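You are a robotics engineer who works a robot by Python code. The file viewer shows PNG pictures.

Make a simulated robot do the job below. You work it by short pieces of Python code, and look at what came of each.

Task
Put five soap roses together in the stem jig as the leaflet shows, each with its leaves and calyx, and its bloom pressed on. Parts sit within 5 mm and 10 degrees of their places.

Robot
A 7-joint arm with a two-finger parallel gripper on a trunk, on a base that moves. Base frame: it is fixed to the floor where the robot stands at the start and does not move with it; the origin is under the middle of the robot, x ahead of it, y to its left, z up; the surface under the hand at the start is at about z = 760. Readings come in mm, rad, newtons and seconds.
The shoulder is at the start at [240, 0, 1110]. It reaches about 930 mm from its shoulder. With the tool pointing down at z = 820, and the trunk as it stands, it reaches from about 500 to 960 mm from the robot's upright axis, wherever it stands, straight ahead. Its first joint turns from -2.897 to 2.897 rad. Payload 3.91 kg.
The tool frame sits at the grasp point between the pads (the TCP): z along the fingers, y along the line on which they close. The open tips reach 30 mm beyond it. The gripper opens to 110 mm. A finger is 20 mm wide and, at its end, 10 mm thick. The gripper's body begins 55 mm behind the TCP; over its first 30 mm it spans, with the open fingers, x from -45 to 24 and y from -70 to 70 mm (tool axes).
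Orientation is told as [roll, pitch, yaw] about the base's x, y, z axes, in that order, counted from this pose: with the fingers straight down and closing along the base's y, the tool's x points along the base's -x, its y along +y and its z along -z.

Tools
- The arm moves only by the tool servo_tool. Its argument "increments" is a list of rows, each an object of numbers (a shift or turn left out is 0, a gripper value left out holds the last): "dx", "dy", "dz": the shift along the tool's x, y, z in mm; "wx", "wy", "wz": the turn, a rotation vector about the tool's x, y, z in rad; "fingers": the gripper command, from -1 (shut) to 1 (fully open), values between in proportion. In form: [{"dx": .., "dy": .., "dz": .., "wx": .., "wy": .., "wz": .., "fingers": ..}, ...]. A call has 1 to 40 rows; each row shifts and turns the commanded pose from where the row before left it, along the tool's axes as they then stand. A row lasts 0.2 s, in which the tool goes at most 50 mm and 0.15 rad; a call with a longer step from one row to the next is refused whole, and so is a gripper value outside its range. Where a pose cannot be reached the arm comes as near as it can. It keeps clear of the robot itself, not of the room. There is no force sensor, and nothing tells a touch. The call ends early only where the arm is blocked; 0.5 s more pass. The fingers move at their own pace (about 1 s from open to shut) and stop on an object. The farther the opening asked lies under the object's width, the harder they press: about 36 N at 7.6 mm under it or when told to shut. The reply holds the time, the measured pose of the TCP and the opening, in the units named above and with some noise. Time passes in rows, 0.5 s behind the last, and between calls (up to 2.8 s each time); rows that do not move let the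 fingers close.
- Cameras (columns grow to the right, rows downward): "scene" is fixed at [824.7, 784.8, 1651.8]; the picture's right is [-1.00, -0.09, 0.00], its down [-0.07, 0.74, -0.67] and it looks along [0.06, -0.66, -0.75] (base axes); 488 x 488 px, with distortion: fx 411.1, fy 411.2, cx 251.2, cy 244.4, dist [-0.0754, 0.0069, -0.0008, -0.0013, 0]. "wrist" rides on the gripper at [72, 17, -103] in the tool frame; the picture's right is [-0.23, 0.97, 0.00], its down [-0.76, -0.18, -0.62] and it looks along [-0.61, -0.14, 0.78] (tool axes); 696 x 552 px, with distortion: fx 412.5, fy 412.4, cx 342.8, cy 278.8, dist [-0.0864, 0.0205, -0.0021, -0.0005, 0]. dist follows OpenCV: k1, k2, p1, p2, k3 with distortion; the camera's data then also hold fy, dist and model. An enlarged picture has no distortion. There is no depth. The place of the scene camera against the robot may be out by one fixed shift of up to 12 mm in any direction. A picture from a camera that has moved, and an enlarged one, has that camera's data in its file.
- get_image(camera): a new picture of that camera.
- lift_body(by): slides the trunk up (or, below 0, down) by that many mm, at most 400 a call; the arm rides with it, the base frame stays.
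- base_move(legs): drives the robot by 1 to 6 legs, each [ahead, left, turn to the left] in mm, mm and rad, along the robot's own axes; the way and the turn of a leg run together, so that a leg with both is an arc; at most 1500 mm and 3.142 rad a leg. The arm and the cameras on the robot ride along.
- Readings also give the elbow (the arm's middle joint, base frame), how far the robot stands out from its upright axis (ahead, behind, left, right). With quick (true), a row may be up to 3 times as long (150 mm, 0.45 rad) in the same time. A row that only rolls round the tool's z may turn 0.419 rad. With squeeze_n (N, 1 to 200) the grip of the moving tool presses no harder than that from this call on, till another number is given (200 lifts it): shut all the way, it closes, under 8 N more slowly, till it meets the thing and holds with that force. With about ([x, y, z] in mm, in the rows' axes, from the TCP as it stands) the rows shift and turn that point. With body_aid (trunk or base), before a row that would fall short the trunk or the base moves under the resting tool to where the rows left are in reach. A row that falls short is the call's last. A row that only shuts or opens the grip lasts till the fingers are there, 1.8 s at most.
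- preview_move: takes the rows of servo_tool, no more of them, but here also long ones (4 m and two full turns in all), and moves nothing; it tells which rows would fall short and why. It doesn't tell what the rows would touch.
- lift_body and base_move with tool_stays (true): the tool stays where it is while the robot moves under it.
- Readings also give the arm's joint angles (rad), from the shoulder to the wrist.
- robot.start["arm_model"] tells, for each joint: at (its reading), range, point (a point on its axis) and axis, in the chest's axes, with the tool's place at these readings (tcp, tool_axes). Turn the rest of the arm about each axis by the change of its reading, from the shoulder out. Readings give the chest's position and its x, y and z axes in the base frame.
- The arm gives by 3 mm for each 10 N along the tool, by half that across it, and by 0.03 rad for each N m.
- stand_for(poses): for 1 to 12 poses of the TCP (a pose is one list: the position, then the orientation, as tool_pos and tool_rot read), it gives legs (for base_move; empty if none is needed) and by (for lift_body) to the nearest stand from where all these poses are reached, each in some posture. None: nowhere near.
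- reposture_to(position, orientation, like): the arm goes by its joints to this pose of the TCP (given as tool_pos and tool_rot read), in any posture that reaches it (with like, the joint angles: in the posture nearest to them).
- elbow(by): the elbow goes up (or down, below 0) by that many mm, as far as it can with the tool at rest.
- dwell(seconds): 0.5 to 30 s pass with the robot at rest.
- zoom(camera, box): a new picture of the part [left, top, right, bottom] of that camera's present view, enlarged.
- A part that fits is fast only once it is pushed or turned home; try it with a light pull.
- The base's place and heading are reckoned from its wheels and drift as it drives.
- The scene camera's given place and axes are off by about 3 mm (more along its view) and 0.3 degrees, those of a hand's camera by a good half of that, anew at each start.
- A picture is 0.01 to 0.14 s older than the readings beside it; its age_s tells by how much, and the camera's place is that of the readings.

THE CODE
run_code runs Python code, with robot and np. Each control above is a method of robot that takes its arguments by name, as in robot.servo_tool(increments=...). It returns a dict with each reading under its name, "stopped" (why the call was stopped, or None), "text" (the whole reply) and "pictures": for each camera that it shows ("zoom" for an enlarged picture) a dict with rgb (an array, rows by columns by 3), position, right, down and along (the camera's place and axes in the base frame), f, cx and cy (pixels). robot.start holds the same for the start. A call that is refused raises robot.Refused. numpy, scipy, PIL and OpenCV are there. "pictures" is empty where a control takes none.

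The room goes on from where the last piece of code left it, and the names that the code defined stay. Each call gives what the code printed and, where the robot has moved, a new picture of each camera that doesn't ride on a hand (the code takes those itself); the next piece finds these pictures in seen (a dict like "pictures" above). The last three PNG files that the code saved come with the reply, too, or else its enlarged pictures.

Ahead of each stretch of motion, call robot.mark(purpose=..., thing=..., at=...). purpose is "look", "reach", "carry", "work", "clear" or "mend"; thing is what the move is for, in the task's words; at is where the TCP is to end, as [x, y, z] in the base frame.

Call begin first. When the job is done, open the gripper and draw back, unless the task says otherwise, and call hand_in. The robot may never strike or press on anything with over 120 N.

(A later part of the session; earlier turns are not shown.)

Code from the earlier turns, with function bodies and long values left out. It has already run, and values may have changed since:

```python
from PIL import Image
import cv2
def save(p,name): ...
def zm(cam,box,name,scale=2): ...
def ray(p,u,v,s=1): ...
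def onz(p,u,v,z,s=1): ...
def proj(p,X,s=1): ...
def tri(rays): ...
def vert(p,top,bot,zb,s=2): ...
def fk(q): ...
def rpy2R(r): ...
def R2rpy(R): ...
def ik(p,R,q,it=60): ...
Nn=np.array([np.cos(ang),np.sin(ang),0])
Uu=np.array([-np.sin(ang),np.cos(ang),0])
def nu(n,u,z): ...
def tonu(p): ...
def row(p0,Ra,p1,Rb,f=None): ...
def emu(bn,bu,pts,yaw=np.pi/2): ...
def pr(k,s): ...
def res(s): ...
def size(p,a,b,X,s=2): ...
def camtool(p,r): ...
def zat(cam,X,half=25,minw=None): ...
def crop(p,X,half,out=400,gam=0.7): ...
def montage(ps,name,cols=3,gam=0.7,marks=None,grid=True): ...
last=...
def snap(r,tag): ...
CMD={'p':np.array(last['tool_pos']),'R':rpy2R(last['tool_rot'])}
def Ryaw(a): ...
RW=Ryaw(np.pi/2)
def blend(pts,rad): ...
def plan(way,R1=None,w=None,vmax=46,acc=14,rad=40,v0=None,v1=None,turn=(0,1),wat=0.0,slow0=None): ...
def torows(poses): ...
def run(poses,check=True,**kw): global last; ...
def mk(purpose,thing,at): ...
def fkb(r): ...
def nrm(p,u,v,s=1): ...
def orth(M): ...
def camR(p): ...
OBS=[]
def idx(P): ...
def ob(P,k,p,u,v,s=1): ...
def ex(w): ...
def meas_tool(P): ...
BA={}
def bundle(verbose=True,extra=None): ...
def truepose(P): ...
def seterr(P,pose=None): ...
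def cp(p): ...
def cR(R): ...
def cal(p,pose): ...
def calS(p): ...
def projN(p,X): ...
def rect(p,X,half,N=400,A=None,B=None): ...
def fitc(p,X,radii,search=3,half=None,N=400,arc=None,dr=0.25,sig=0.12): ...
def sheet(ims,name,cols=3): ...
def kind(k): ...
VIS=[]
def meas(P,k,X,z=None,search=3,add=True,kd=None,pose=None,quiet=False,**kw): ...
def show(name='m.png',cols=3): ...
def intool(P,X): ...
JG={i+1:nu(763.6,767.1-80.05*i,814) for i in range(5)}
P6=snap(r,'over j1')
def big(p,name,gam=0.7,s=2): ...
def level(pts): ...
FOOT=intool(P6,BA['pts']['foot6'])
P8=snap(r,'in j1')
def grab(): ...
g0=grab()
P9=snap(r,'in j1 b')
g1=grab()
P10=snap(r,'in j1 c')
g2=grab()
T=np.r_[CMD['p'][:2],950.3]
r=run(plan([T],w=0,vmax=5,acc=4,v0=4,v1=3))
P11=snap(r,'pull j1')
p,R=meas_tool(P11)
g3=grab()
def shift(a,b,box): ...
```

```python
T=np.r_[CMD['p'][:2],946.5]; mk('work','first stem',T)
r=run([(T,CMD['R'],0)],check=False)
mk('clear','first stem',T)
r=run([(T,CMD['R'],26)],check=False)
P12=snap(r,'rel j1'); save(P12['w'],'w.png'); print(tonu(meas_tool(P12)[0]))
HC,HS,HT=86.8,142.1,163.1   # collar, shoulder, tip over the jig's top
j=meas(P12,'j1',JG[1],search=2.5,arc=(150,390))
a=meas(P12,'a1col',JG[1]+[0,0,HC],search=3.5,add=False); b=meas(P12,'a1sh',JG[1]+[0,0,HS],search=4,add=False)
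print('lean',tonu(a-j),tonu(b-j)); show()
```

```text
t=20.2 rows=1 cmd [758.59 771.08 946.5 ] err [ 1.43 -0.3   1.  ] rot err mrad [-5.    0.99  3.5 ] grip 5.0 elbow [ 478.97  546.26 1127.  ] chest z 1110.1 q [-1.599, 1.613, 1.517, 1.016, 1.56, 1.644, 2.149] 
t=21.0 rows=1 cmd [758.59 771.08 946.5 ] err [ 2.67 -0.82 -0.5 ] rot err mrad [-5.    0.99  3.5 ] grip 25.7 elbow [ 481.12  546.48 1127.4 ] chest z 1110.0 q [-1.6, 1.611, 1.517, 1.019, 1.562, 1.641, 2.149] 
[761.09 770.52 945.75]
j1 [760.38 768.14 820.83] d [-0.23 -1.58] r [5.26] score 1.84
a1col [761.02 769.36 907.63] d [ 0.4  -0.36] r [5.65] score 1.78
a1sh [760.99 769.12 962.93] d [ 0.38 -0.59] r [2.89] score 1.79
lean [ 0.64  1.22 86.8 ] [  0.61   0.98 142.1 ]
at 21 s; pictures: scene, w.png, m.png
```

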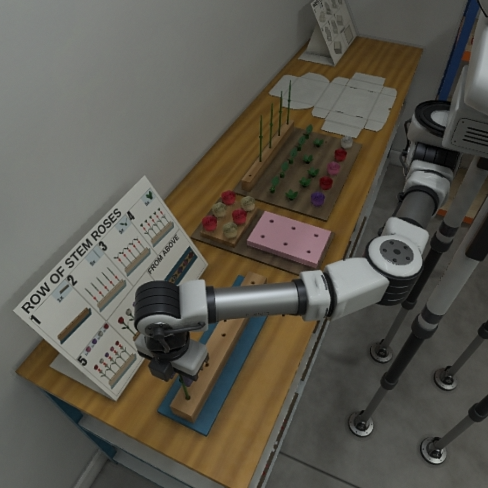

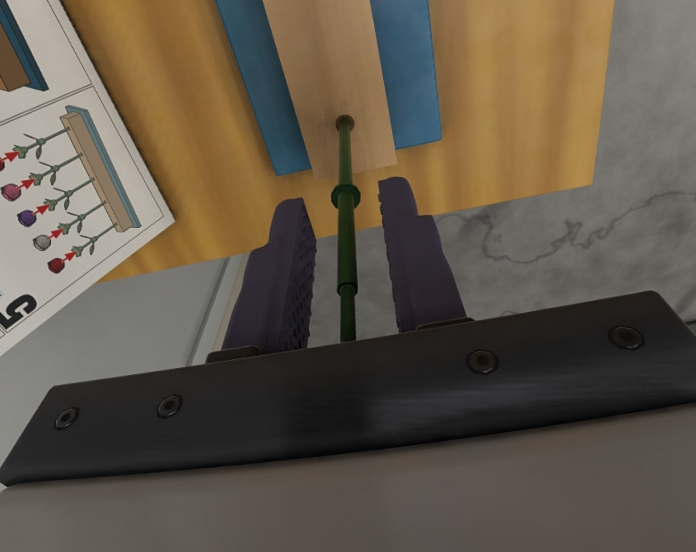

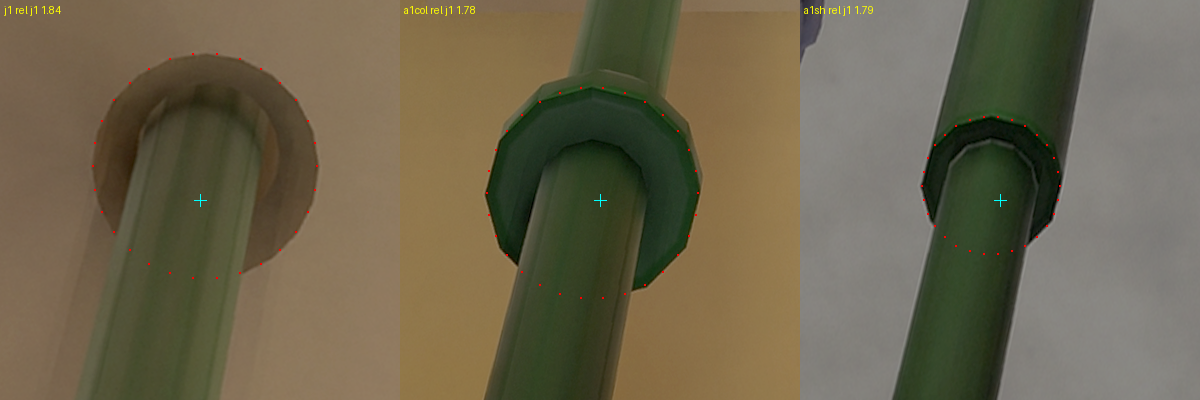

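```python
RK={i+1:nu(949.6+0.1*i,60.6-83.9*i,809.4) for i in range(5)}
def reach_stem(i,name):
    T=np.r_[RK[i][:2],945.5]; p=CMD['p']
    mk('reach',name,T)
    r=run(plan([np.r_[p[:2],1048],np.r_[T[:2],1048],T],RW,w=26,rad=32,acc=11,v1=3))
    P=snap(r,f'at s{i}'); p,R=meas_tool(P)
    j=meas(P,f'r{i}',RK[i],search=3.5); a=meas(P,f's{i}col',RK[i]+[0,0,94.5],search=3.5,add=False); b=meas(P,f's{i}sh',RK[i]+[0,0,149.8],search=3.5,add=False)
    meas(P,f'l{i}',nu(869.8,60.5-83.9*(i-1),783.5),search=3)
    print('in tool',R.T@(j-p),R.T@(a-p),R.T@(b-p)); show(cols=4)
    return P,(a+b)/2-p
Pa,d=reach_stem(2,'second stem'); save(Pa['w'],'w.png'); print(tonu(d))
```

```text
t=26.7 rows=26 cmd [949.7 -23.3 945.5] err [ 1.44 -2.05 -0.4 ] rot err mrad [-1.   1.   3.5] grip 25.7 elbow [ 791.31  294.   1184.4 ] chest z 1110.3 q [-0.421, 1.792, 1.677, 1.648, 1.354, 1.45, 0.365] 
r2 [950.   -22.93 809.4 ] d [0.3  0.37] r [5.03] score 1.90
s2col [949.83 -22.98 903.9 ] d [0.13 0.32] r [5.67] score 1.40
s2sh [949.76 -23.32 959.2 ] d [ 0.06 -0.02] r [2.91] score 1.34
l2 [870.3  -23.15 783.5 ] d [0.5  0.25] r [7.39 3.56] score 1.15
in tool [ -2.37   0.67 135.78] [-2.2   1.   41.29] [ -1.78   1.16 -14.01]
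[ -1.11   1.96 -13.64]
at 27 s; pictures: scene, m.png, w.png
```

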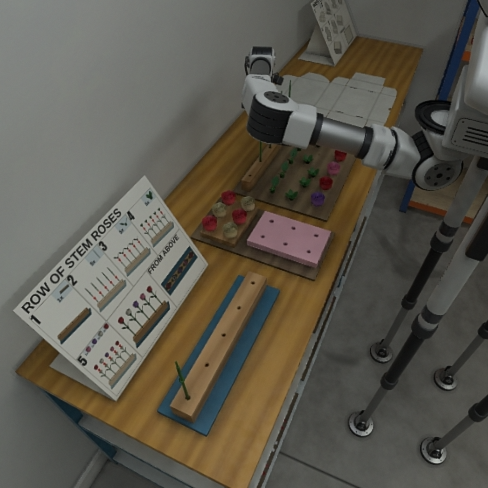

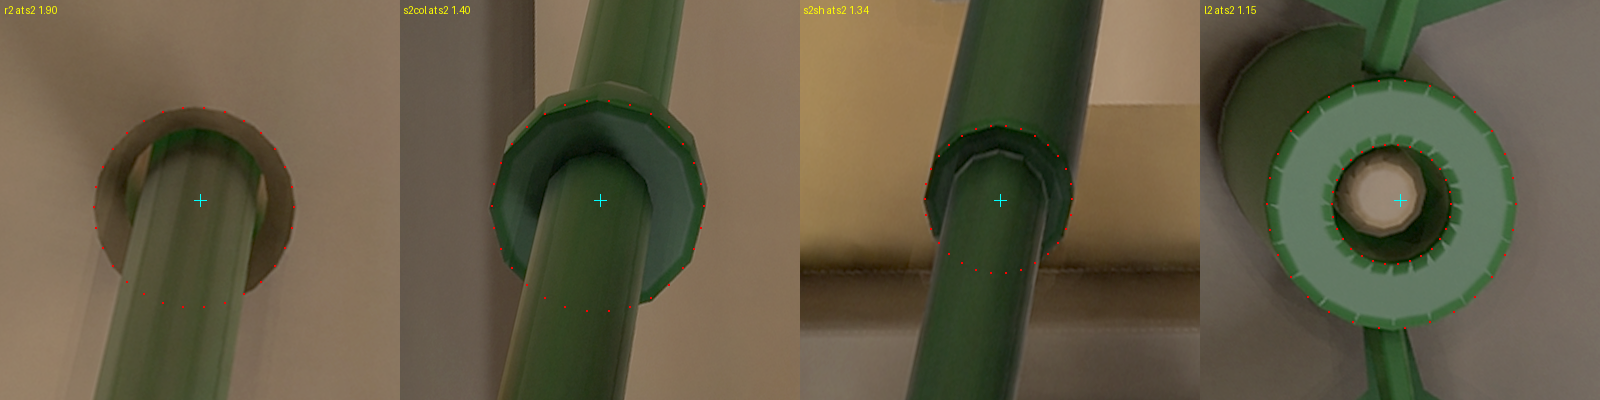

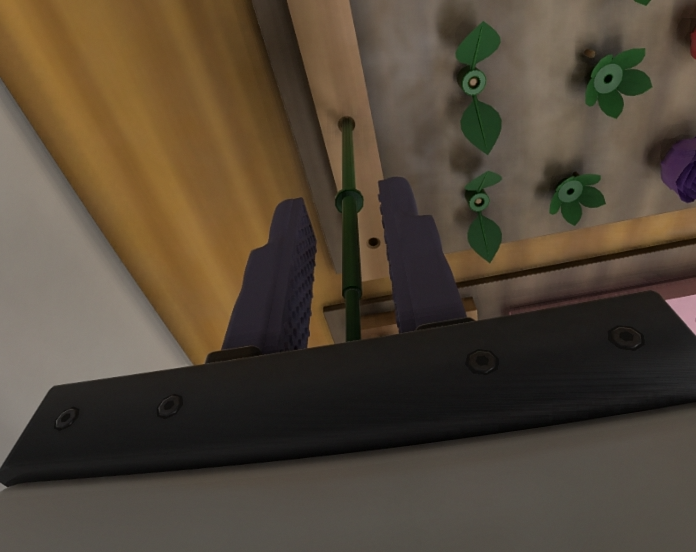

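```python
for k in ('c2','c1','l1'): meas(Pa,k,BA['pts'][k],search=2.5,quiet=True)
VIS.clear()
def close_on(d,w0=14,**kw):
    T=CMD['p']+d*[1,1,0]
    return run([(T,CMD['R'],w0),(T,CMD['R'],0)],check=False,**kw)
def carry_stem(i,name):
    p=CMD['p']; T=np.r_[JG[i][:2],820.8+170+6]-Nn*1.0+Uu*0.5; mk('carry',name,T)
    r=run(plan([np.r_[p[:2],1040],np.r_[T[:2],1040],T],RW,w=0,rad=34,slow0=(38,18),acc=11,v1=3))
    P=snap(r,f'over j{i}'); p,R=meas_tool(P); F=p+R@np.array([0,0.3,170])
    z=zat('wrist',JG[i]); P['z'][f'j{i}']=z
    j=meas(P,f'j{i}',JG[i],z,search=3,arc=(150,390)); f=meas(P,'foot',F,z,search=2.5,add=False,kd=dict(radii=[2.86],arc=(180,360),dr=0.06))
    if i>1: meas(P,f'j{i-1}',JG[i-1],search=3,arc=(150,390))
    zs=calS(zat('scene',JG[i]+[10,5,13],minw=60)); VIS.append(Image.fromarray((255*(crop(zs,JG[i],14)['rgb']/255.)**0.65).astype(np.uint8)))
    show(cols=4); print('foot in tool',R.T@(f-p),'hole-foot',tonu(j-f))
    return P,j-f
r=close_on(d)
assert 3.5<r['grip_width']<7
Pb,d=carry_stem(2,'second stem'); save(Pb['w'],'w.png')
```

```text
t=27.6 rows=2 cmd [948.59 -21.34 945.5 ] err [ 1.33 -2.01 -0.1 ] rot err mrad [-1.   1.   3.5] grip 4.7 elbow [ 789.04  298.07 1183.6 ] chest z 1110.3 q [-0.429, 1.792, 1.676, 1.658, 1.354, 1.449, 0.365] 
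t=32.7 rows=23 cmd [759.76 690.65 996.8 ] err [0.85 0.25 0.4 ] rot err mrad [-1.   1.   3.5] grip 4.7 elbow [ 433.19  543.28 1153.  ] chest z 1110.3 q [-1.726, 1.679, 1.463, 1.391, 1.482, 1.698, 1.892] 
j2 [760.32 689.12 820.83] d [-0.44 -1.04] r [5.28] score 1.79
foot [760.7  689.31 827.17] d [ 0.06 -1.33] r [2.87] score 1.11
j1 [762.12 767.03 820.83] d [ 1.5  -2.69] r [5.25] score 0.67
foot in tool [  1.33   0.25 170.  ] hole-foot [-0.38 -0.19 -6.34]
at 33 s; pictures: scene, m.png, w.png
```

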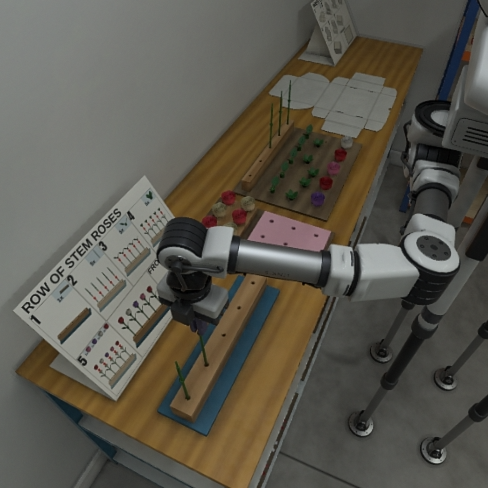

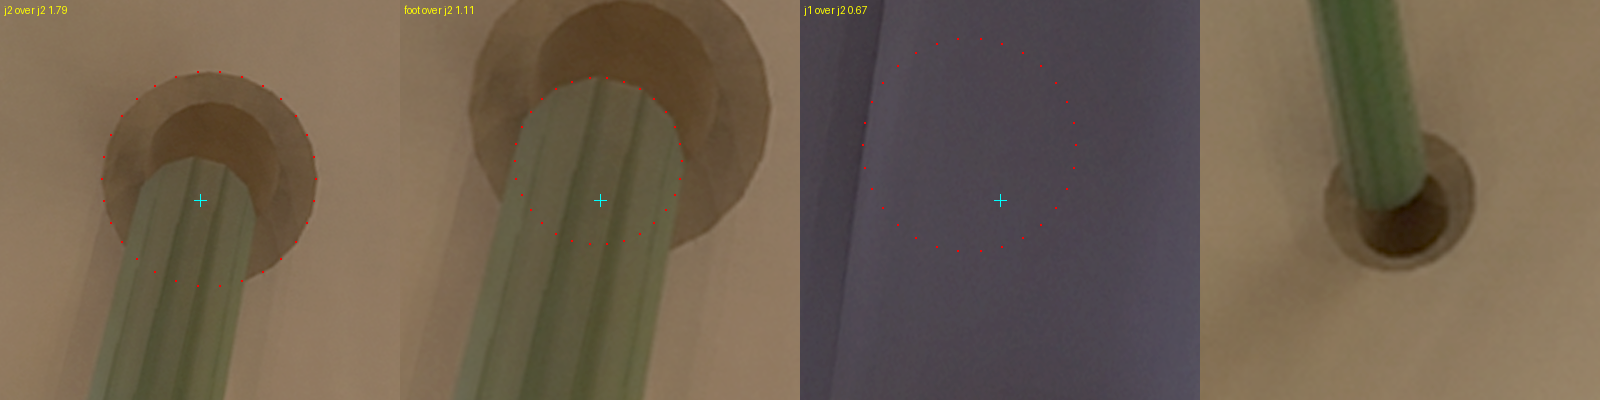

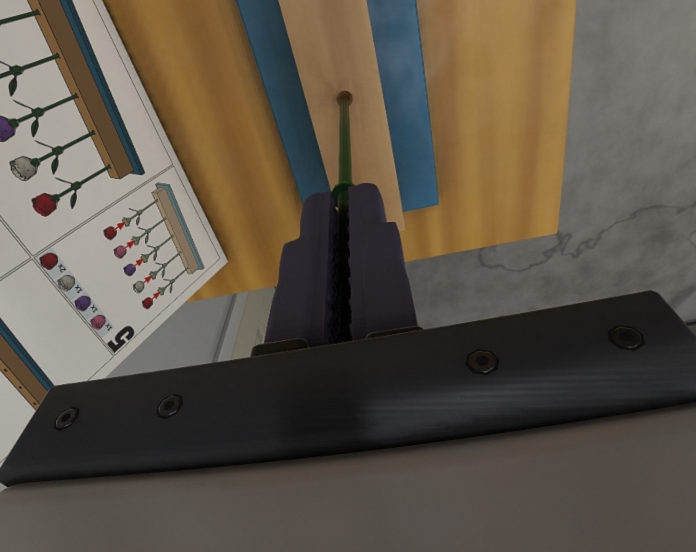

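```python
OBS[:]=[o for o in OBS if not(o[0]==idx(Pb) and o[1]=='j1')]
def insert_stem(i,d,name):
    p=CMD['p']; T=np.r_[(p+d)[:2],945.0]; mk('work',name,T)
    way=[T] if np.linalg.norm(d[:2])<0.6 else [np.r_[T[:2],p[2]-2],T]
    r=run(plan(way,w=0,vmax=14,acc=5,v0=3,v1=3,rad=2))
    P=snap(r,f'in j{i}'); z=meas_tool(P)[0][2]; print('tool z',z)
    if z>950: print('NOT HOME'); return P
    mk('clear',name,T); r=run([(T,CMD['R'],26)],check=False)
    P=snap(r,f'rel j{i}')
    j=meas(P,f'j{i}',JG[i],search=2.5,arc=(150,390))
    a=meas(P,f'a{i}col',JG[i]+[0,0,HC],search=3.5,add=False); b=meas(P,f'a{i}sh',JG[i]+[0,0,HS],search=4,add=False)
    print('lean',tonu(a-j),tonu(b-j)); show('m0.png'); return P
Pc=insert_stem(2,d,'second stem'); save(Pc['w'],'w.png')
```

```text
t=34.1 rows=6 cmd [759.39 690.46 945.  ] err [-0.47 -0.15  2.3 ] rot err mrad [ 0.  -1.   3.5] grip 4.7 elbow [ 429.42  543.45 1128.3 ] chest z 1110.6 q [-1.74, 1.616, 1.515, 1.421, 1.532, 1.632, 1.883] 
tool z 948.2213908599583
t=35.0 rows=1 cmd [759.39 690.46 945.  ] err [-0.33 -0.85 -0.3 ] rot err mrad [ 0.  -1.   3.5] grip 25.6 elbow [ 429.23  543.7  1128.6 ] chest z 1110.3 q [-1.742, 1.613, 1.52, 1.424, 1.536, 1.627, 1.881] 
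j2 [759.78 688.16 820.83] d [-0.98 -1.99] r [5.25] score 1.74
a2col [760.25 688.72 907.63] d [-0.51 -1.43] r [5.65] score 1.58
a2sh [760.36 688.03 962.93] d [-0.41 -2.12] r [2.88] score 1.34
lean [ 0.47  0.57 86.8 ] [  0.58  -0.13 142.1 ]
at 35 s; pictures: scene, m0.png, w.png
```

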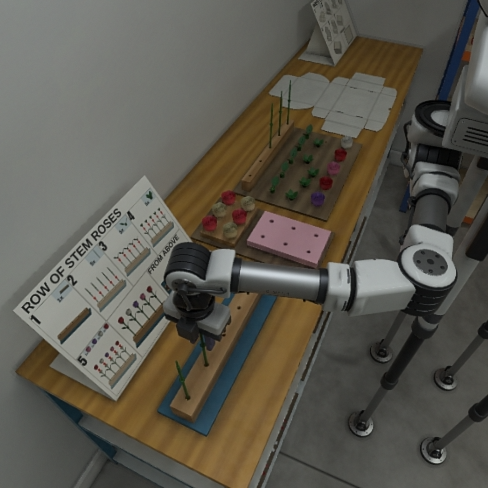

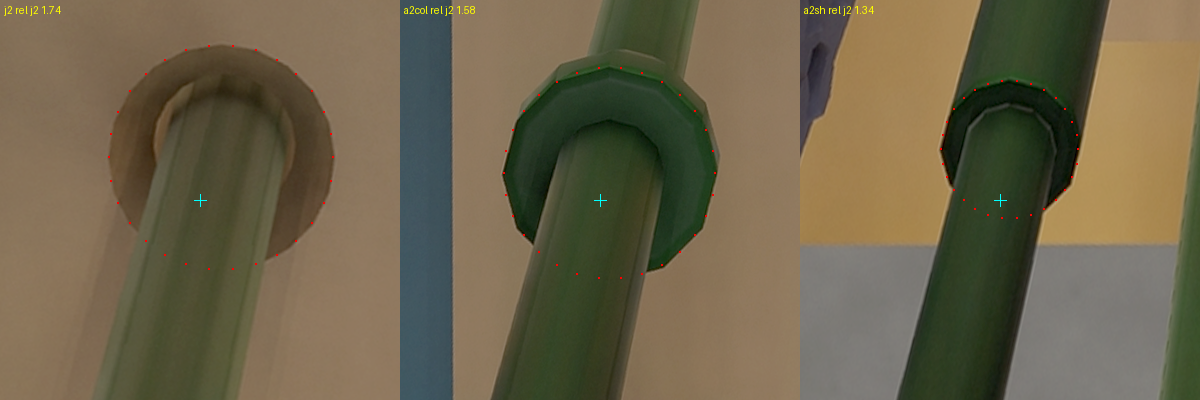

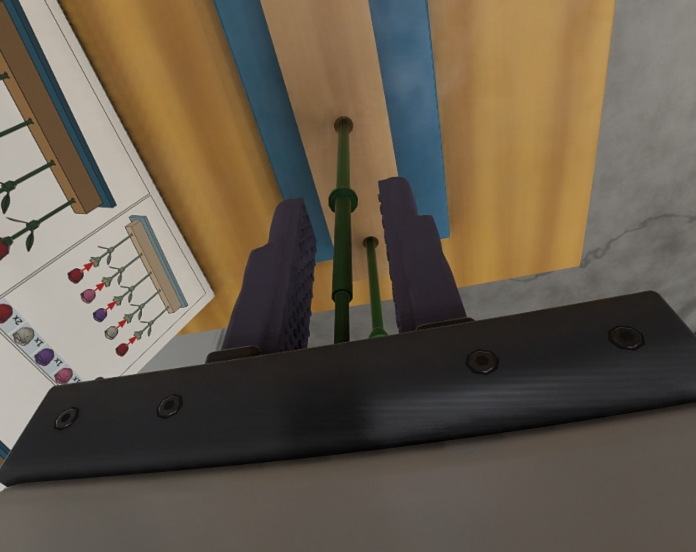

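```python
meas(Pc,'j1',JG[1],search=2.5,arc=(150,390)); VIS.clear()
def reach_stem(i,name,bias):
    T=np.r_[RK[i][:2],945.5]-bias; p=CMD['p']
    mk('reach',name,T)
    r=run(plan([np.r_[p[:2],1045],np.r_[T[:2],1045],T],RW,w=26,rad=30,acc=11,v1=3))
    P=snap(r,f'at s{i}'); p,R=meas_tool(P)
    j=meas(P,f'r{i}',RK[i],search=3.5); a=meas(P,f's{i}col',RK[i]+[0,0,94.5],search=3.5,add=False); b=meas(P,f's{i}sh',RK[i]+[0,0,149.8],search=3.5,add=False)
    meas(P,f'l{i}',nu(869.8,60.5-83.9*(i-1),783.5),search=3)
    print('in tool',R.T@(j-p),R.T@(a-p),R.T@(b-p)); show(cols=4)
    return P,(a+b)/2-p
Pa,d=reach_stem(3,'third stem',nu(1.2,-1.8,0)); save(Pa['w'],'w.png'); print(tonu(d))
```

```text
j1 [759.55 766.83 820.83] d [-1.07 -2.88] r [5.25] score 1.69
t=40.7 rows=26 cmd [ 948.6 -105.4  945.5] err [ 1.98 -2.88 -0.2 ] rot err mrad [ 1.  -1.   3.5] grip 25.6 elbow [ 807.37  222.91 1181.4 ] chest z 1108.3 q [-0.202, 1.792, 1.707, 1.485, 1.337, 1.456, 0.312] 
r3 [ 950.24 -106.49  809.4 ] d [0.44 0.71] r [5.05] score 1.94
s3col [ 948.11 -104.3   903.9 ] d [-1.69  2.9 ] r [5.71] score 1.25
s3sh [ 947.22 -103.81  959.2 ] d [-2.58  3.39] r [2.98] score 1.24
l3 [ 870.13 -106.6   783.5 ] d [0.33 0.7 ] r [7.43 3.57] score 1.19
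in tool [ -2.1    0.72 136.41] [-4.43  2.71 41.91] [ -4.99   3.53 -13.39]
[ -3.11   4.72 -14.26]
at 41 s; pictures: scene, m.png, w.png
```

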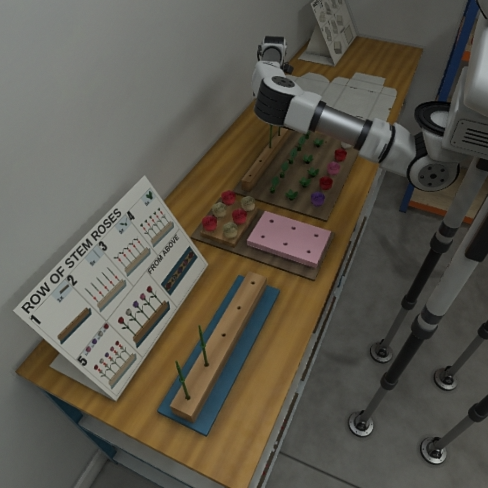

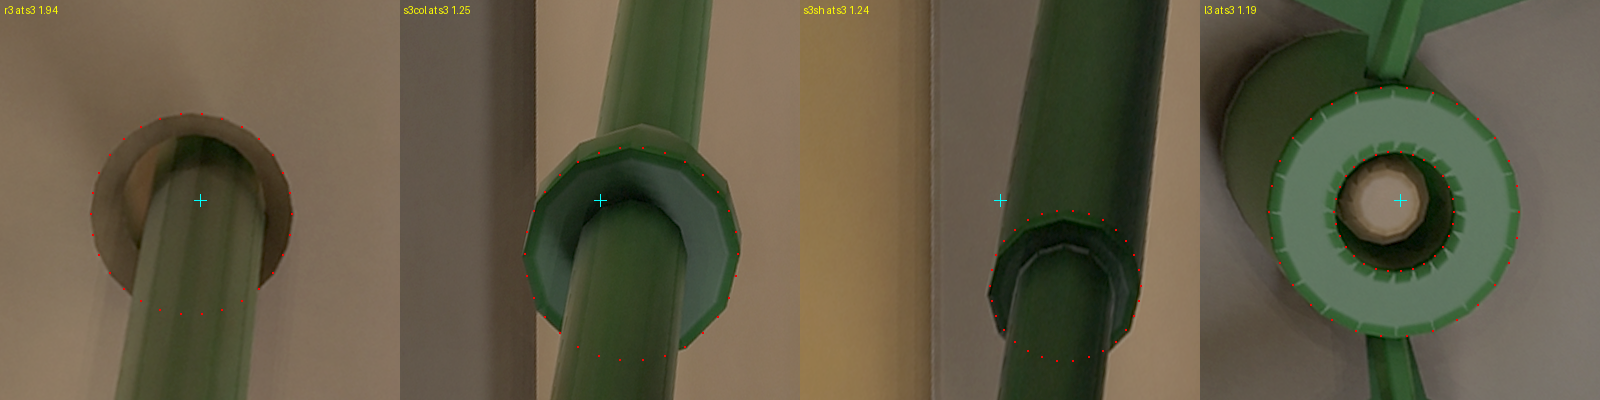

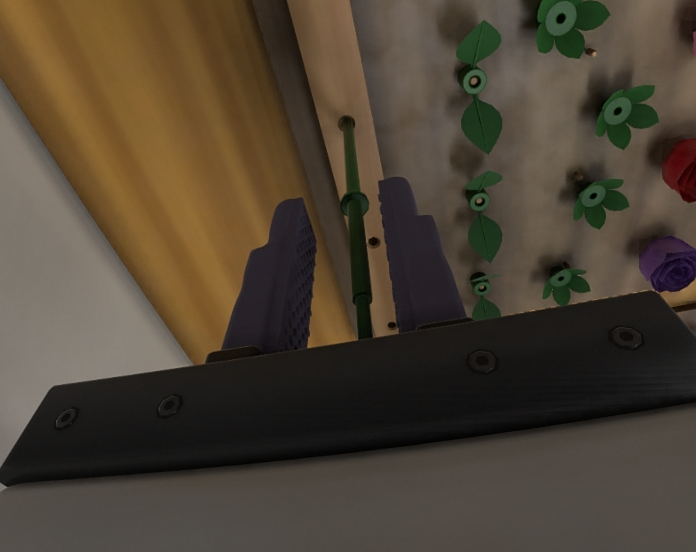

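```python
for k in ('c3','c2','c1','l2'): meas(Pa,k,BA['pts'].get(k,nu(870,-23.3,783.5)),search=2.5,quiet=True)
VIS.clear()
def carry_stem(i,name,bias=np.zeros(3)):
    p=CMD['p']; T=np.r_[JG[i][:2],820.8+170+6]-bias; mk('carry',name,T)
    r=run(plan([np.r_[p[:2],1040],np.r_[T[:2],1040],T],RW,w=0,rad=34,slow0=(38,18),acc=11,v1=3))
    P=snap(r,f'over j{i}'); p,R=meas_tool(P); F=p+R@np.array([0,0.3,170])
    z=zat('wrist',JG[i]); P['z'][f'j{i}']=z
    j=meas(P,f'j{i}',JG[i],z,search=3,arc=(150,390)); f=meas(P,'foot',F,z,search=5,add=False,kd=dict(radii=[2.86],arc=(180,360),dr=0.06))
    c=meas(P,'col',p+R@np.array([0,0.1,41.3]),search=2,add=False,kd=dict(radii=[5.68],arc=(165,285),dr=0.04))
    zs=calS(zat('scene',JG[i]+[10,5,13],minw=60)); VIS.append(Image.fromarray((255*(crop(zs,JG[i],14)['rgb']/255.)**0.65).astype(np.uint8)))
    show(cols=4); print('foot in tool',R.T@(f-p),'collar',R.T@(c-p),'hole-foot',tonu(j-f),'lean',tonu(c-f))
    return P,j,f,c
r=close_on(nu(-0.8,4.0,0))
assert 3.5<r['grip_width']<7
Pb,j,f,c=carry_stem(3,'third stem',nu(1.3,1.0,0)); save(Pb['w'],'w.png')
```

```text
t=41.8 rows=2 cmd [ 947.8 -101.4  945.5] err [ 1.16 -2.25  0.1 ] rot err mrad [ 0.  -1.   3.5] grip 4.9 elbow [ 805.32  228.77 1182.5 ] chest z 1108.3 q [-0.216, 1.794, 1.705, 1.503, 1.337, 1.454, 0.311] 
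t=46.8 rows=23 cmd [759.64 609.67 996.8 ] err [ 0.66 -1.2  -1.7 ] rot err mrad [3.  0.  1.5] grip 4.9 elbow [ 409.25  540.85 1153.8 ] chest z 1111.9 q [-1.799, 1.672, 1.435, 1.695, 1.456, 1.695, 1.66] 
j3 [761.38 608.61 820.83] d [ 0.44 -2.06] r [5.29] score 1.66
foot [760.47 604.77 826.48] d [-0.07 -4.08] r [2.82] score 1.07
col [760.03 606.95 955.18] d [-0.64 -1.62] r [5.64] score 0.99
foot in tool [  4.08   0.37 169.99] collar [ 1.62  0.75 41.3 ] hole-foot [ 0.91  3.84 -5.66] lean [ -0.44   2.18 128.7 ]
at 47 s; pictures: scene, m.png, w.png
```

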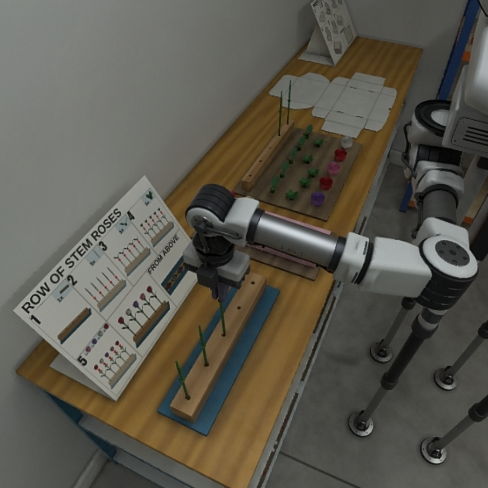

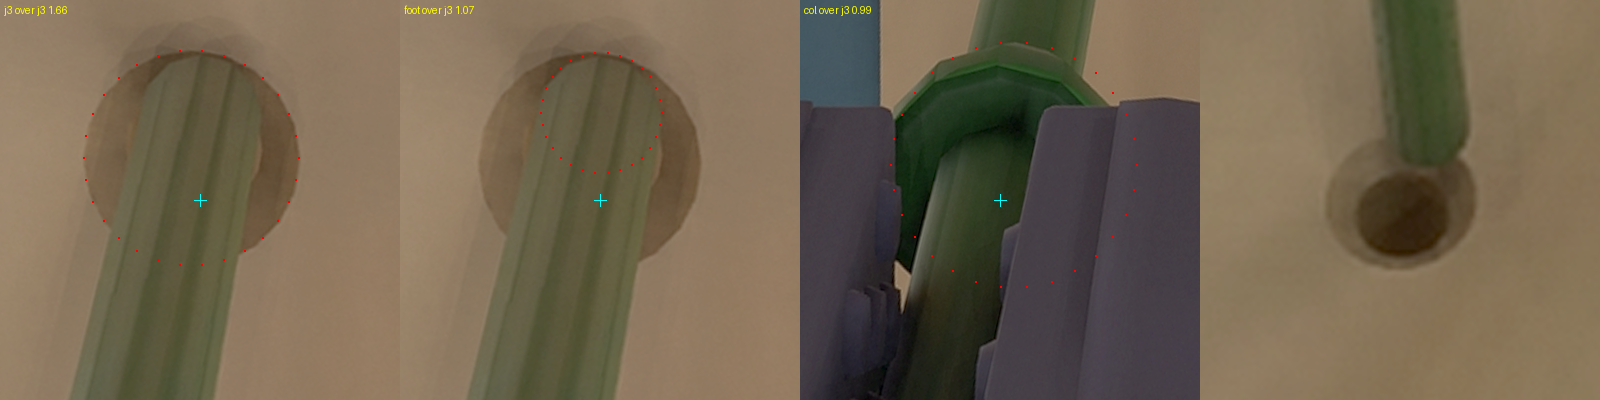

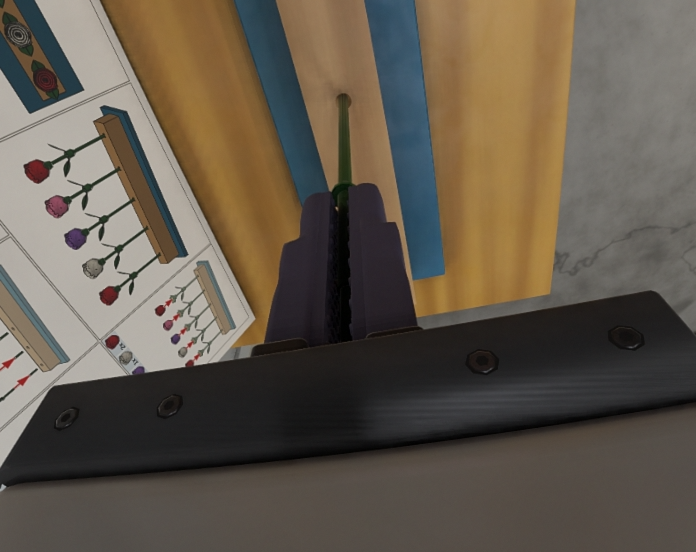

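```python
def recheck(i,FT):
    P=snap(last,f'over j{i} b'); p,R=meas_tool(P)
    z=zat('wrist',JG[i]); P['z'][f'j{i}']=z
    j=meas(P,f'j{i}',JG[i],z,search=3.5,arc=(150,390)); f=meas(P,'foot',p+R@FT,z,search=1,add=False,kd=dict(radii=[2.86],arc=(180,360),dr=0.06))
    zs=calS(zat('scene',JG[i]+[10,5,13],minw=60)); VIS.append(Image.fromarray((255*(crop(zs,JG[i],14)['rgb']/255.)**0.65).astype(np.uint8)))
    show(); print('hole-foot',tonu(j-f)); return j-f
T=CMD['p']+nu(0.9,0.0,-1.5); mk('carry','third stem',T)
r=run([(T,ex(Nn*0.0226)@CMD['R'],0)],check=False)
d=recheck(3,np.array([4.08,0.37,170]))
```

```text
t=47.3 rows=1 cmd [760.54 609.67 995.3 ] err [ 2.04 -1.67 -1.9 ] rot err mrad [-1.6   2.    2.54] grip 4.9 elbow [ 410.48  540.96 1153.6 ] chest z 1111.8 q [-1.798, 1.676, 1.438, 1.707, 1.47, 1.686, 1.648] 
j3 [760.26 608.71 820.83] d [-0.68 -1.96] r [5.26] score 1.71
foot [761.28 607.6  823.84] d [0.13 0.3 ] r [2.89] score 1.05
hole-foot [-1.02  1.11 -3.01]
at 47 s; pictures: scene, m.png
```

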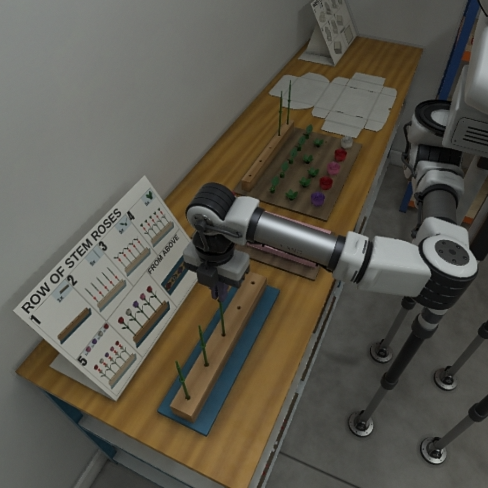

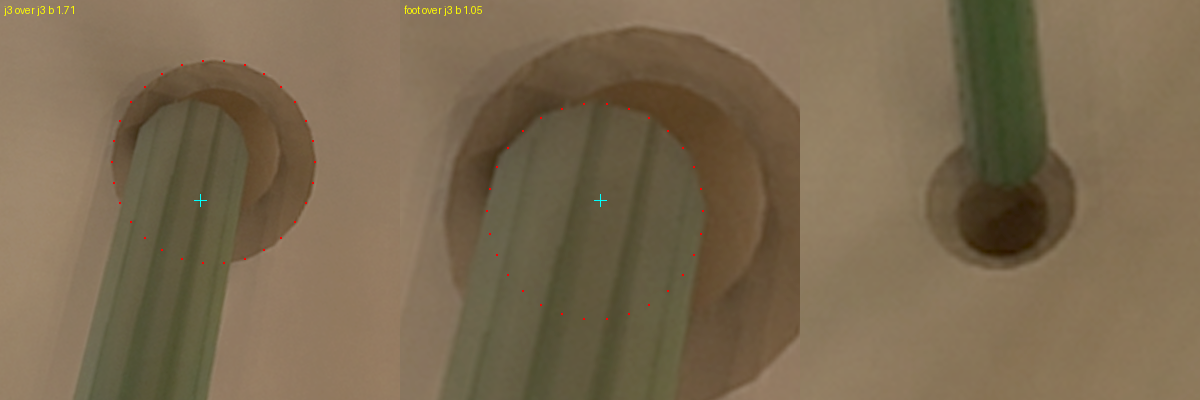

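```python
def insert_stem(i,d,name,zc=945.0):
    p=CMD['p']; T=np.r_[(p+d)[:2],zc]; mk('work',name,T)
    poses=[]
    if np.linalg.norm(d[:2])>=0.6:
        poses=[(np.r_[T[:2],p[2]-1],CMD['R'],0)]
    keep=CMD['p']; CMD['p']=poses[-1][0] if poses else keep
    poses+=plan([T],w=0,vmax=14,acc=5,v0=2,v1=3); CMD['p']=keep
    r=run(poses)
    P=snap(r,f'in j{i}'); z=meas_tool(P)[0][2]; print('tool z',z)
    if z>950: print('NOT HOME'); return P
    mk('clear',name,T); r=run([(T,CMD['R'],26)],check=False)
    P=snap(r,f'rel j{i}')
    j=meas(P,f'j{i}',JG[i],search=3,arc=(150,390))
    a=meas(P,f'a{i}col',j+[0,0,HC],search=3.5,add=False); b=meas(P,f'a{i}sh',j+[0,0,HS],search=4.5,add=False)
    meas(P,f'j{i-1}',JG[i-1],search=3.5,arc=(150,390))
    print('lean',tonu(a-j),tonu(b-j)); show('m0.png',4); return P
Pc=insert_stem(3,d*0.9,'third stem',946); save(Pc['w'],'w.png')
```

```text
t=49.1 rows=7 cmd [759.63 610.67 946.  ] err [ 2.27 -3.75  1.5 ] rot err mrad [4.39 5.   2.62] grip 4.9 elbow [ 409.36  544.17 1131.7 ] chest z 1112.1 q [-1.803, 1.62, 1.51, 1.731, 1.539, 1.627, 1.637] 
tool z 947.4892084925543
t=49.9 rows=1 cmd [759.63 610.67 946.  ] err [ 2.09 -2.02  0.4 ] rot err mrad [-3.6  -1.    0.48] grip 25.7 elbow [ 404.9  546.  1130.3] chest z 1111.8 q [-1.805, 1.614, 1.51, 1.73, 1.536, 1.623, 1.641] 
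j3 [759.84 609.02 820.83] d [-1.1  -1.65] r [5.27] score 1.77
a3col [759.13 610.54 907.63] d [-0.71  1.52] r [5.7] score 1.51
a3sh [758.75 610.59 962.93] d [-1.08  1.57] r [2.92] score 1.10
j2 [759.66 687.91 820.83] d [-1.1  -2.24] r [5.27] score 1.37
lean [-0.71  1.52 86.8 ] [ -1.08   1.57 142.1 ]
at 50 s; pictures: scene, m0.png, w.png
```

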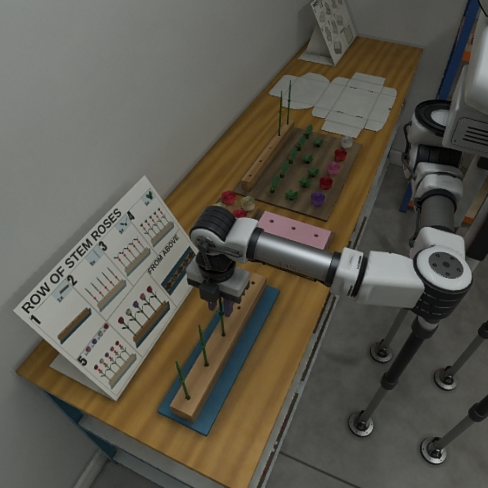

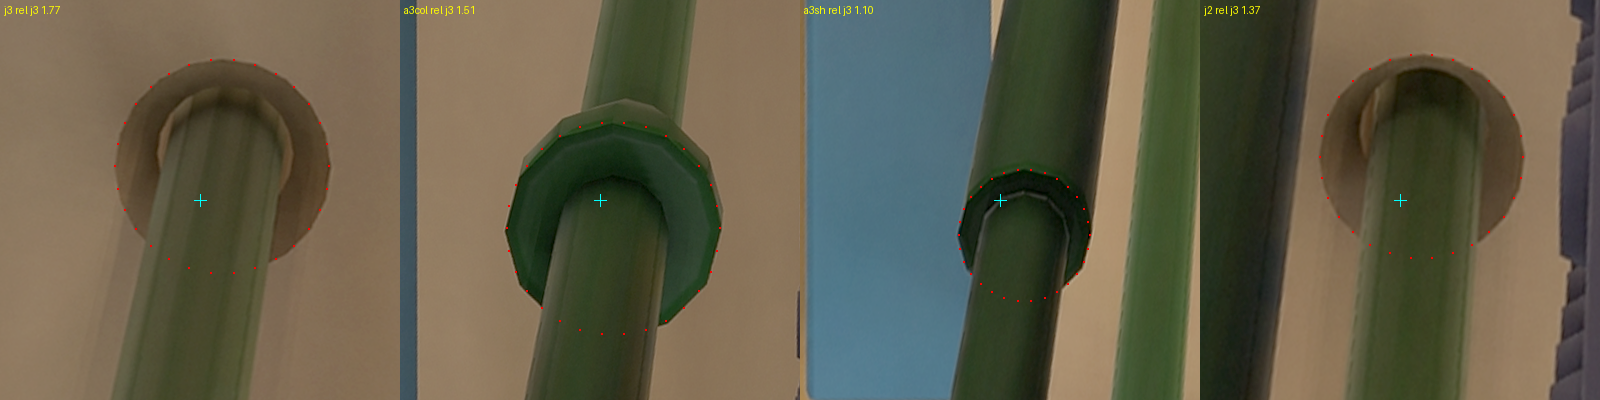

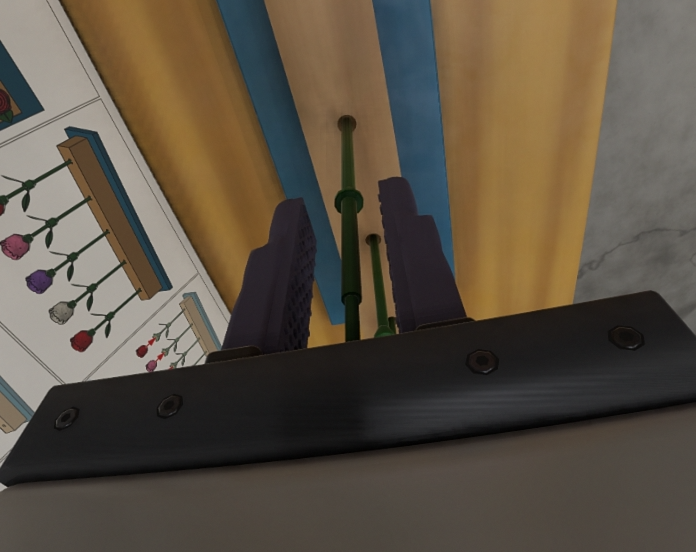

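```python
import time
t0=time.time(); bundle(extra=level,verbose=False); print(time.time()-t0,BA['c'],BA['x'][3:18])
def updJG():
    zh=np.mean([BA['pts'][f'j{i}'][2] for i in range(1,6) if f'j{i}' in BA['pts']])
    for i in range(1,6):
        if f'j{i}' in BA['pts']: JG[i]=BA['pts'][f'j{i}'].copy()
        else:
            o=[o for o in OBS if o[0]=='S' and o[1]==f'j{i}'][0]; c,R=BA['cams']['S']; d=R@np.r_[o[2],1]; JG[i]=c+d*(zh-c[2])/d[2]
        print(i,tonu(JG[i]))
updJG()
for i in range(1,6): RK[i]=BA['pts'].get(f'r{i}',RK[i]); print(tonu(RK[i]))
def reach_stem(i,name,bias):
    T=np.r_[RK[i][:2],945.5]-bias; p=CMD['p']
    mk('reach',name,T)
    r=run(plan([np.r_[p[:2],1045],np.r_[T[:2],1045],T],RW,w=26,rad=30,acc=11,v1=3,turn=(0.1,0.8)))
    P=snap(r,f'at s{i}'); p,R=meas_tool(P)
    j=meas(P,f'r{i}',RK[i],search=3.5); a=meas(P,f's{i}col',j+[0,0,94.5],search=4.5,add=False); b=meas(P,f's{i}sh',j+[0,0,149.8],search=6,add=False)
    meas(P,f'l{i}',nu(869.8,60.5-83.9*(i-1),783.5),search=3)
    print('in tool',R.T@(j-p),R.T@(a-p),R.T@(b-p)); show(cols=4)
    d=nu((j-p)@Nn,((a+b)/2-p)@Uu,0)
    return P,d
Pa,d=reach_stem(4,'fourth stem',nu(1.5,-2.5,0)); save(Pa['w'],'w.png'); print(tonu(d))
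```

```text
14.563100099563599 [  73.38   15.96 -103.31] [  0.67   0.82   0.23 -11.39  -4.41 -12.03  -2.69  -0.52   1.55  -4.21  -2.     3.82  -0.29   0.12  -0.03]
1 [760.34 769.4  817.58]
2 [760.57 689.56 817.59]
3 [760.81 609.66 817.58]
4 [761.09 529.8  817.58]
5 [761.34 449.88 817.58]
[949.64  60.88 808.76]
[949.89 -22.97 808.83]
[ 950.17 -107.16  808.73]
[ 949.9 -191.1  809.4]
[ 950.89 -275.32  808.86]
t=55.8 rows=26 cmd [ 948.4 -188.6  945.5] err [ 3.06 -1.89  0.5 ] rot err mrad [ 0.01  4.   -3.5 ] grip 25.7 elbow [ 810.95  139.31 1173.7 ] chest z 1110.6 q [0.023, 1.754, 1.714, 1.258, 1.351, 1.494, 0.312] 
r4 [ 950.67 -191.65  809.4 ] d [ 0.77 -0.55] r [5.04] score 1.81
s4col [ 950.73 -191.54  903.9 ] d [0.06 0.11] r [5.69] score 1.53
s4sh [ 950.81 -191.62  959.2 ] d [0.14 0.03] r [2.92] score 1.49
l4 [ 870.71 -191.91  783.5 ] d [ 0.91 -0.71] r [7.42 3.57] score 1.11
in tool [  0.8   -0.09 136.51] [ 0.73  0.11 42.01] [  0.83   0.18 -13.29]
[-0.29 -0.78  0.  ]
at 56 s; pictures: scene, m.png, w.png
```

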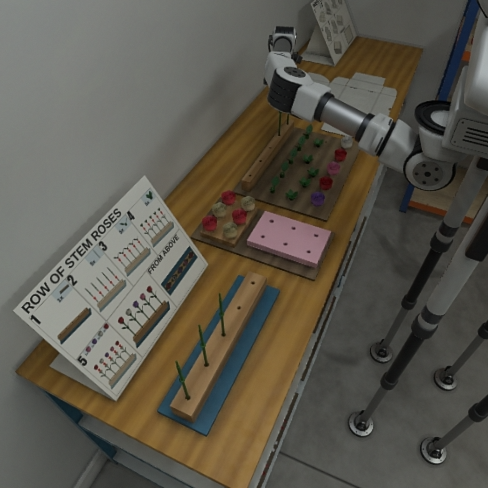

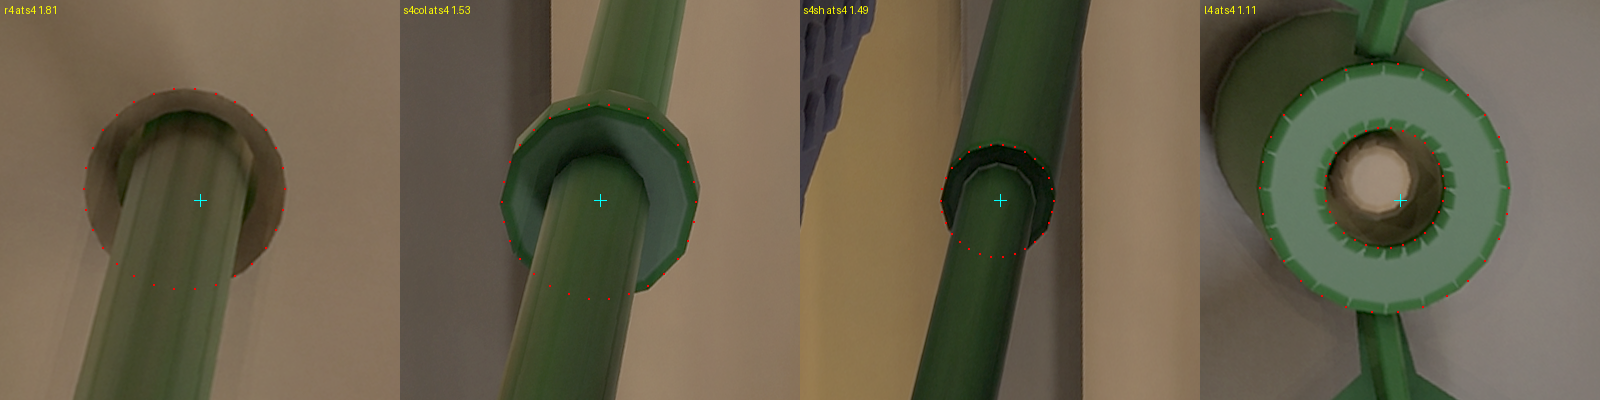

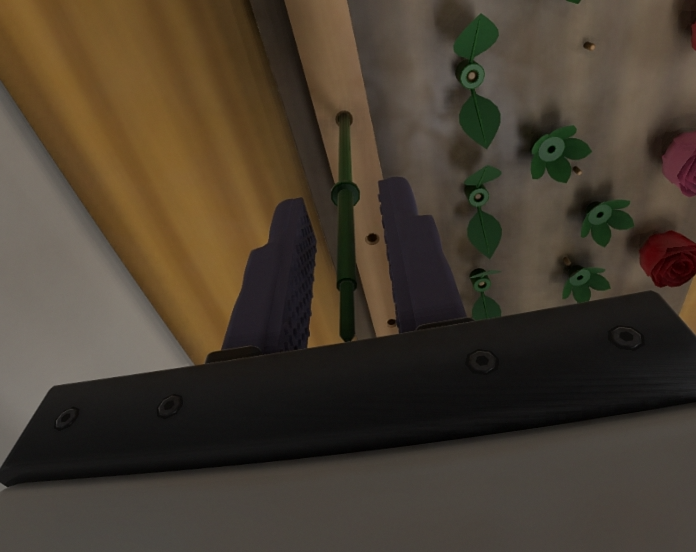

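```python
for k in ('c4','c3','l3','r3'): meas(Pa,k,BA['pts'][k],search=2.5,quiet=True,**({'arc':(0,356)} if k[0]=='r' else {}))
VIS.clear()
FT=intool(P6,BA['pts']['foot6']); print(FT,[tonu(BA['pts'][k]) for k in('s1tip','s1sh','s1col')])
HC,HS,HT=89.2,144.5,165.5
def carry_stem(i,name,bias=np.zeros(3),zg=0):
    p=CMD['p']; T=np.r_[JG[i][:2],JG[i][2]+FT[2]+7+zg]-bias; mk('carry',name,T)
    r=run(plan([np.r_[p[:2],1040],np.r_[T[:2],1040],T],RW,w=0,rad=34,slow0=(38,18),acc=11,v1=3))
    P=snap(r,f'over j{i}'); p,R=meas_tool(P); F=p+R@np.array([0,0.3,FT[2]+zg])
    z=zat('wrist',JG[i]); P['z'][f'j{i}']=z
    j=meas(P,f'j{i}',JG[i],z,search=3,arc=(150,390)); f=meas(P,'foot',F,z,search=5,add=False,kd=dict(radii=[2.88],arc=(180,360),dr=0.06))
    zs=calS(zat('scene',JG[i]+[10,5,13],minw=60)); VIS.append(Image.fromarray((255*(crop(zs,JG[i],14)['rgb']/255.)**0.65).astype(np.uint8)))
    show(cols=4); print('foot in tool',R.T@(f-p),'hole-foot',tonu(j-f))
    return P,j,f
r=run([(CMD['p'],CMD['R'],0)],check=False)
assert 3.5<r['grip_width']<7
Pb,j,f=carry_stem(4,'fourth stem',nu(1.0,-1.8,0),1.0); save(Pb['w'],'w.png')
```

```text
[ -0.34   0.11 172.69] [array([949.15,  61.1 , 979.92]), array([949.24,  60.82, 958.92]), array([949.32,  60.92, 903.51])]
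t=56.5 rows=1 cmd [ 948.4 -188.6  945.5] err [ 3.12 -1.77  0.4 ] rot err mrad [ 0.01  4.   -3.5 ] grip 4.7 elbow [ 811.38  142.32 1169.9 ] chest z 1110.6 q [0.023, 1.754, 1.714, 1.258, 1.351, 1.494, 0.312] 
t=61.6 rows=23 cmd [760.09 531.6  998.28] err [ 1.36 -2.8  -0.08] rot err mrad [ 0.01  4.   -3.5 ] grip 4.7 elbow [ 402.26  540.84 1154.9 ] chest z 1109.0 q [-1.813, 1.686, 1.407, 1.922, 1.405, 1.686, 1.447] 
j4 [759.85 529.18 817.58] d [-1.24 -0.62] r [5.35] score 1.61
foot [759.32 526.45 824.85] d [-0.86 -2.28] r [2.94] score 1.76
foot in tool [  2.28   1.16 173.7 ] hole-foot [ 0.53  2.73 -7.27]
at 62 s; pictures: scene, m.png, w.png
```

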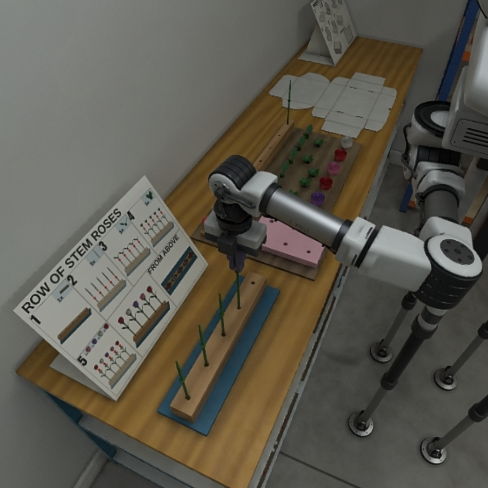

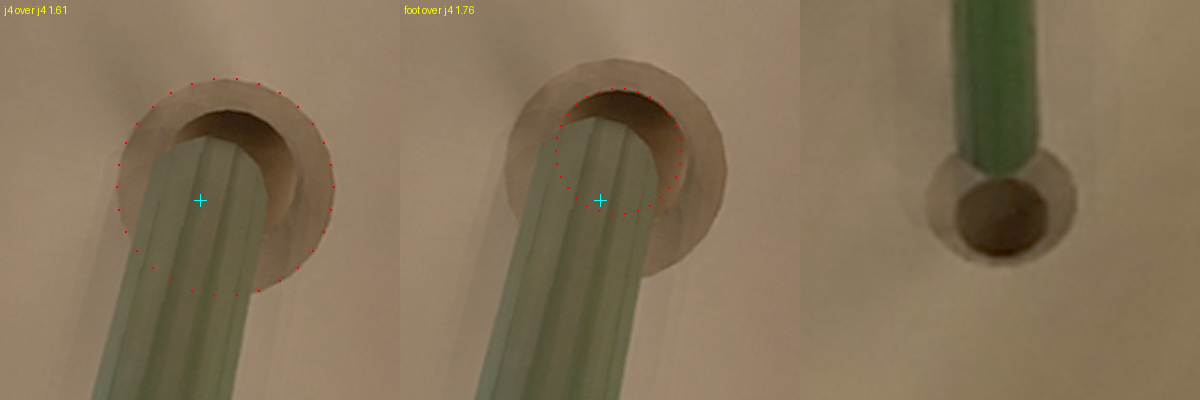

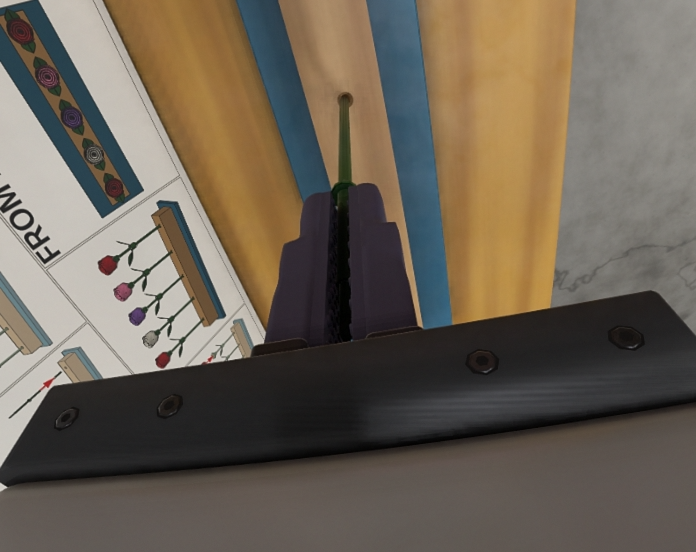

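```python
f=meas(Pb,'foot',nu(760.28,527.65,824.85),Pb['z']['j4'],search=0.3,add=False,kd=dict(radii=[2.88],arc=(180,360),dr=0.06)); VIS.clear(); print(tonu(j-f))
LA=robot.zoom(camera='wrist',box=[0,10,260,230])['pictures']['zoom']; big(LA,'z1.png',0.8)
LB=robot.zoom(camera='wrist',box=[85,240,235,375])['pictures']['zoom']; big(LB,'z2.png',0.8)
Pc=insert_stem(4,(j-f),'fourth stem',946)
```

```text
foot [760.41 527.8  824.85] d [0.13 0.15] r [2.91] score 0.99
[-0.56  1.38 -7.27]
t=63.3 rows=7 cmd [759.53 532.98 946.  ] err [ 1.12 -3.08  2.3 ] rot err mrad [ 3.99 -3.01 -3.51] grip 4.7 elbow [ 402.66  545.75 1128.4 ] chest z 1110.3 q [-1.826, 1.625, 1.492, 1.95, 1.494, 1.62, 1.445] 
tool z 948.6518816743616
t=64.1 rows=1 cmd [759.53 532.98 946.  ] err [ 1.74 -2.13 -0.9 ] rot err mrad [-0.99  4.   -3.5 ] grip 26.0 elbow [ 403.61  541.21 1129.4 ] chest z 1108.8 q [-1.822, 1.623, 1.499, 1.946, 1.494, 1.621, 1.445] 
j4 [761.47 529.27 817.58] d [ 0.38 -0.53] r [5.34] score 1.81
a4col [761.14 529.57 906.78] d [-0.33  0.3 ] r [5.72] score 1.58
a4sh [761.01 529.75 962.08] d [-0.46  0.48] r [2.93] score 1.22
j3 [761.11 608.96 817.58] d [ 0.3 -0.7] r [5.33] score 1.52
lean [-0.33  0.3  89.2 ] [ -0.46   0.48 144.5 ]
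at 65 s; pictures: scene, z1.png, z2.png, m0.png
```

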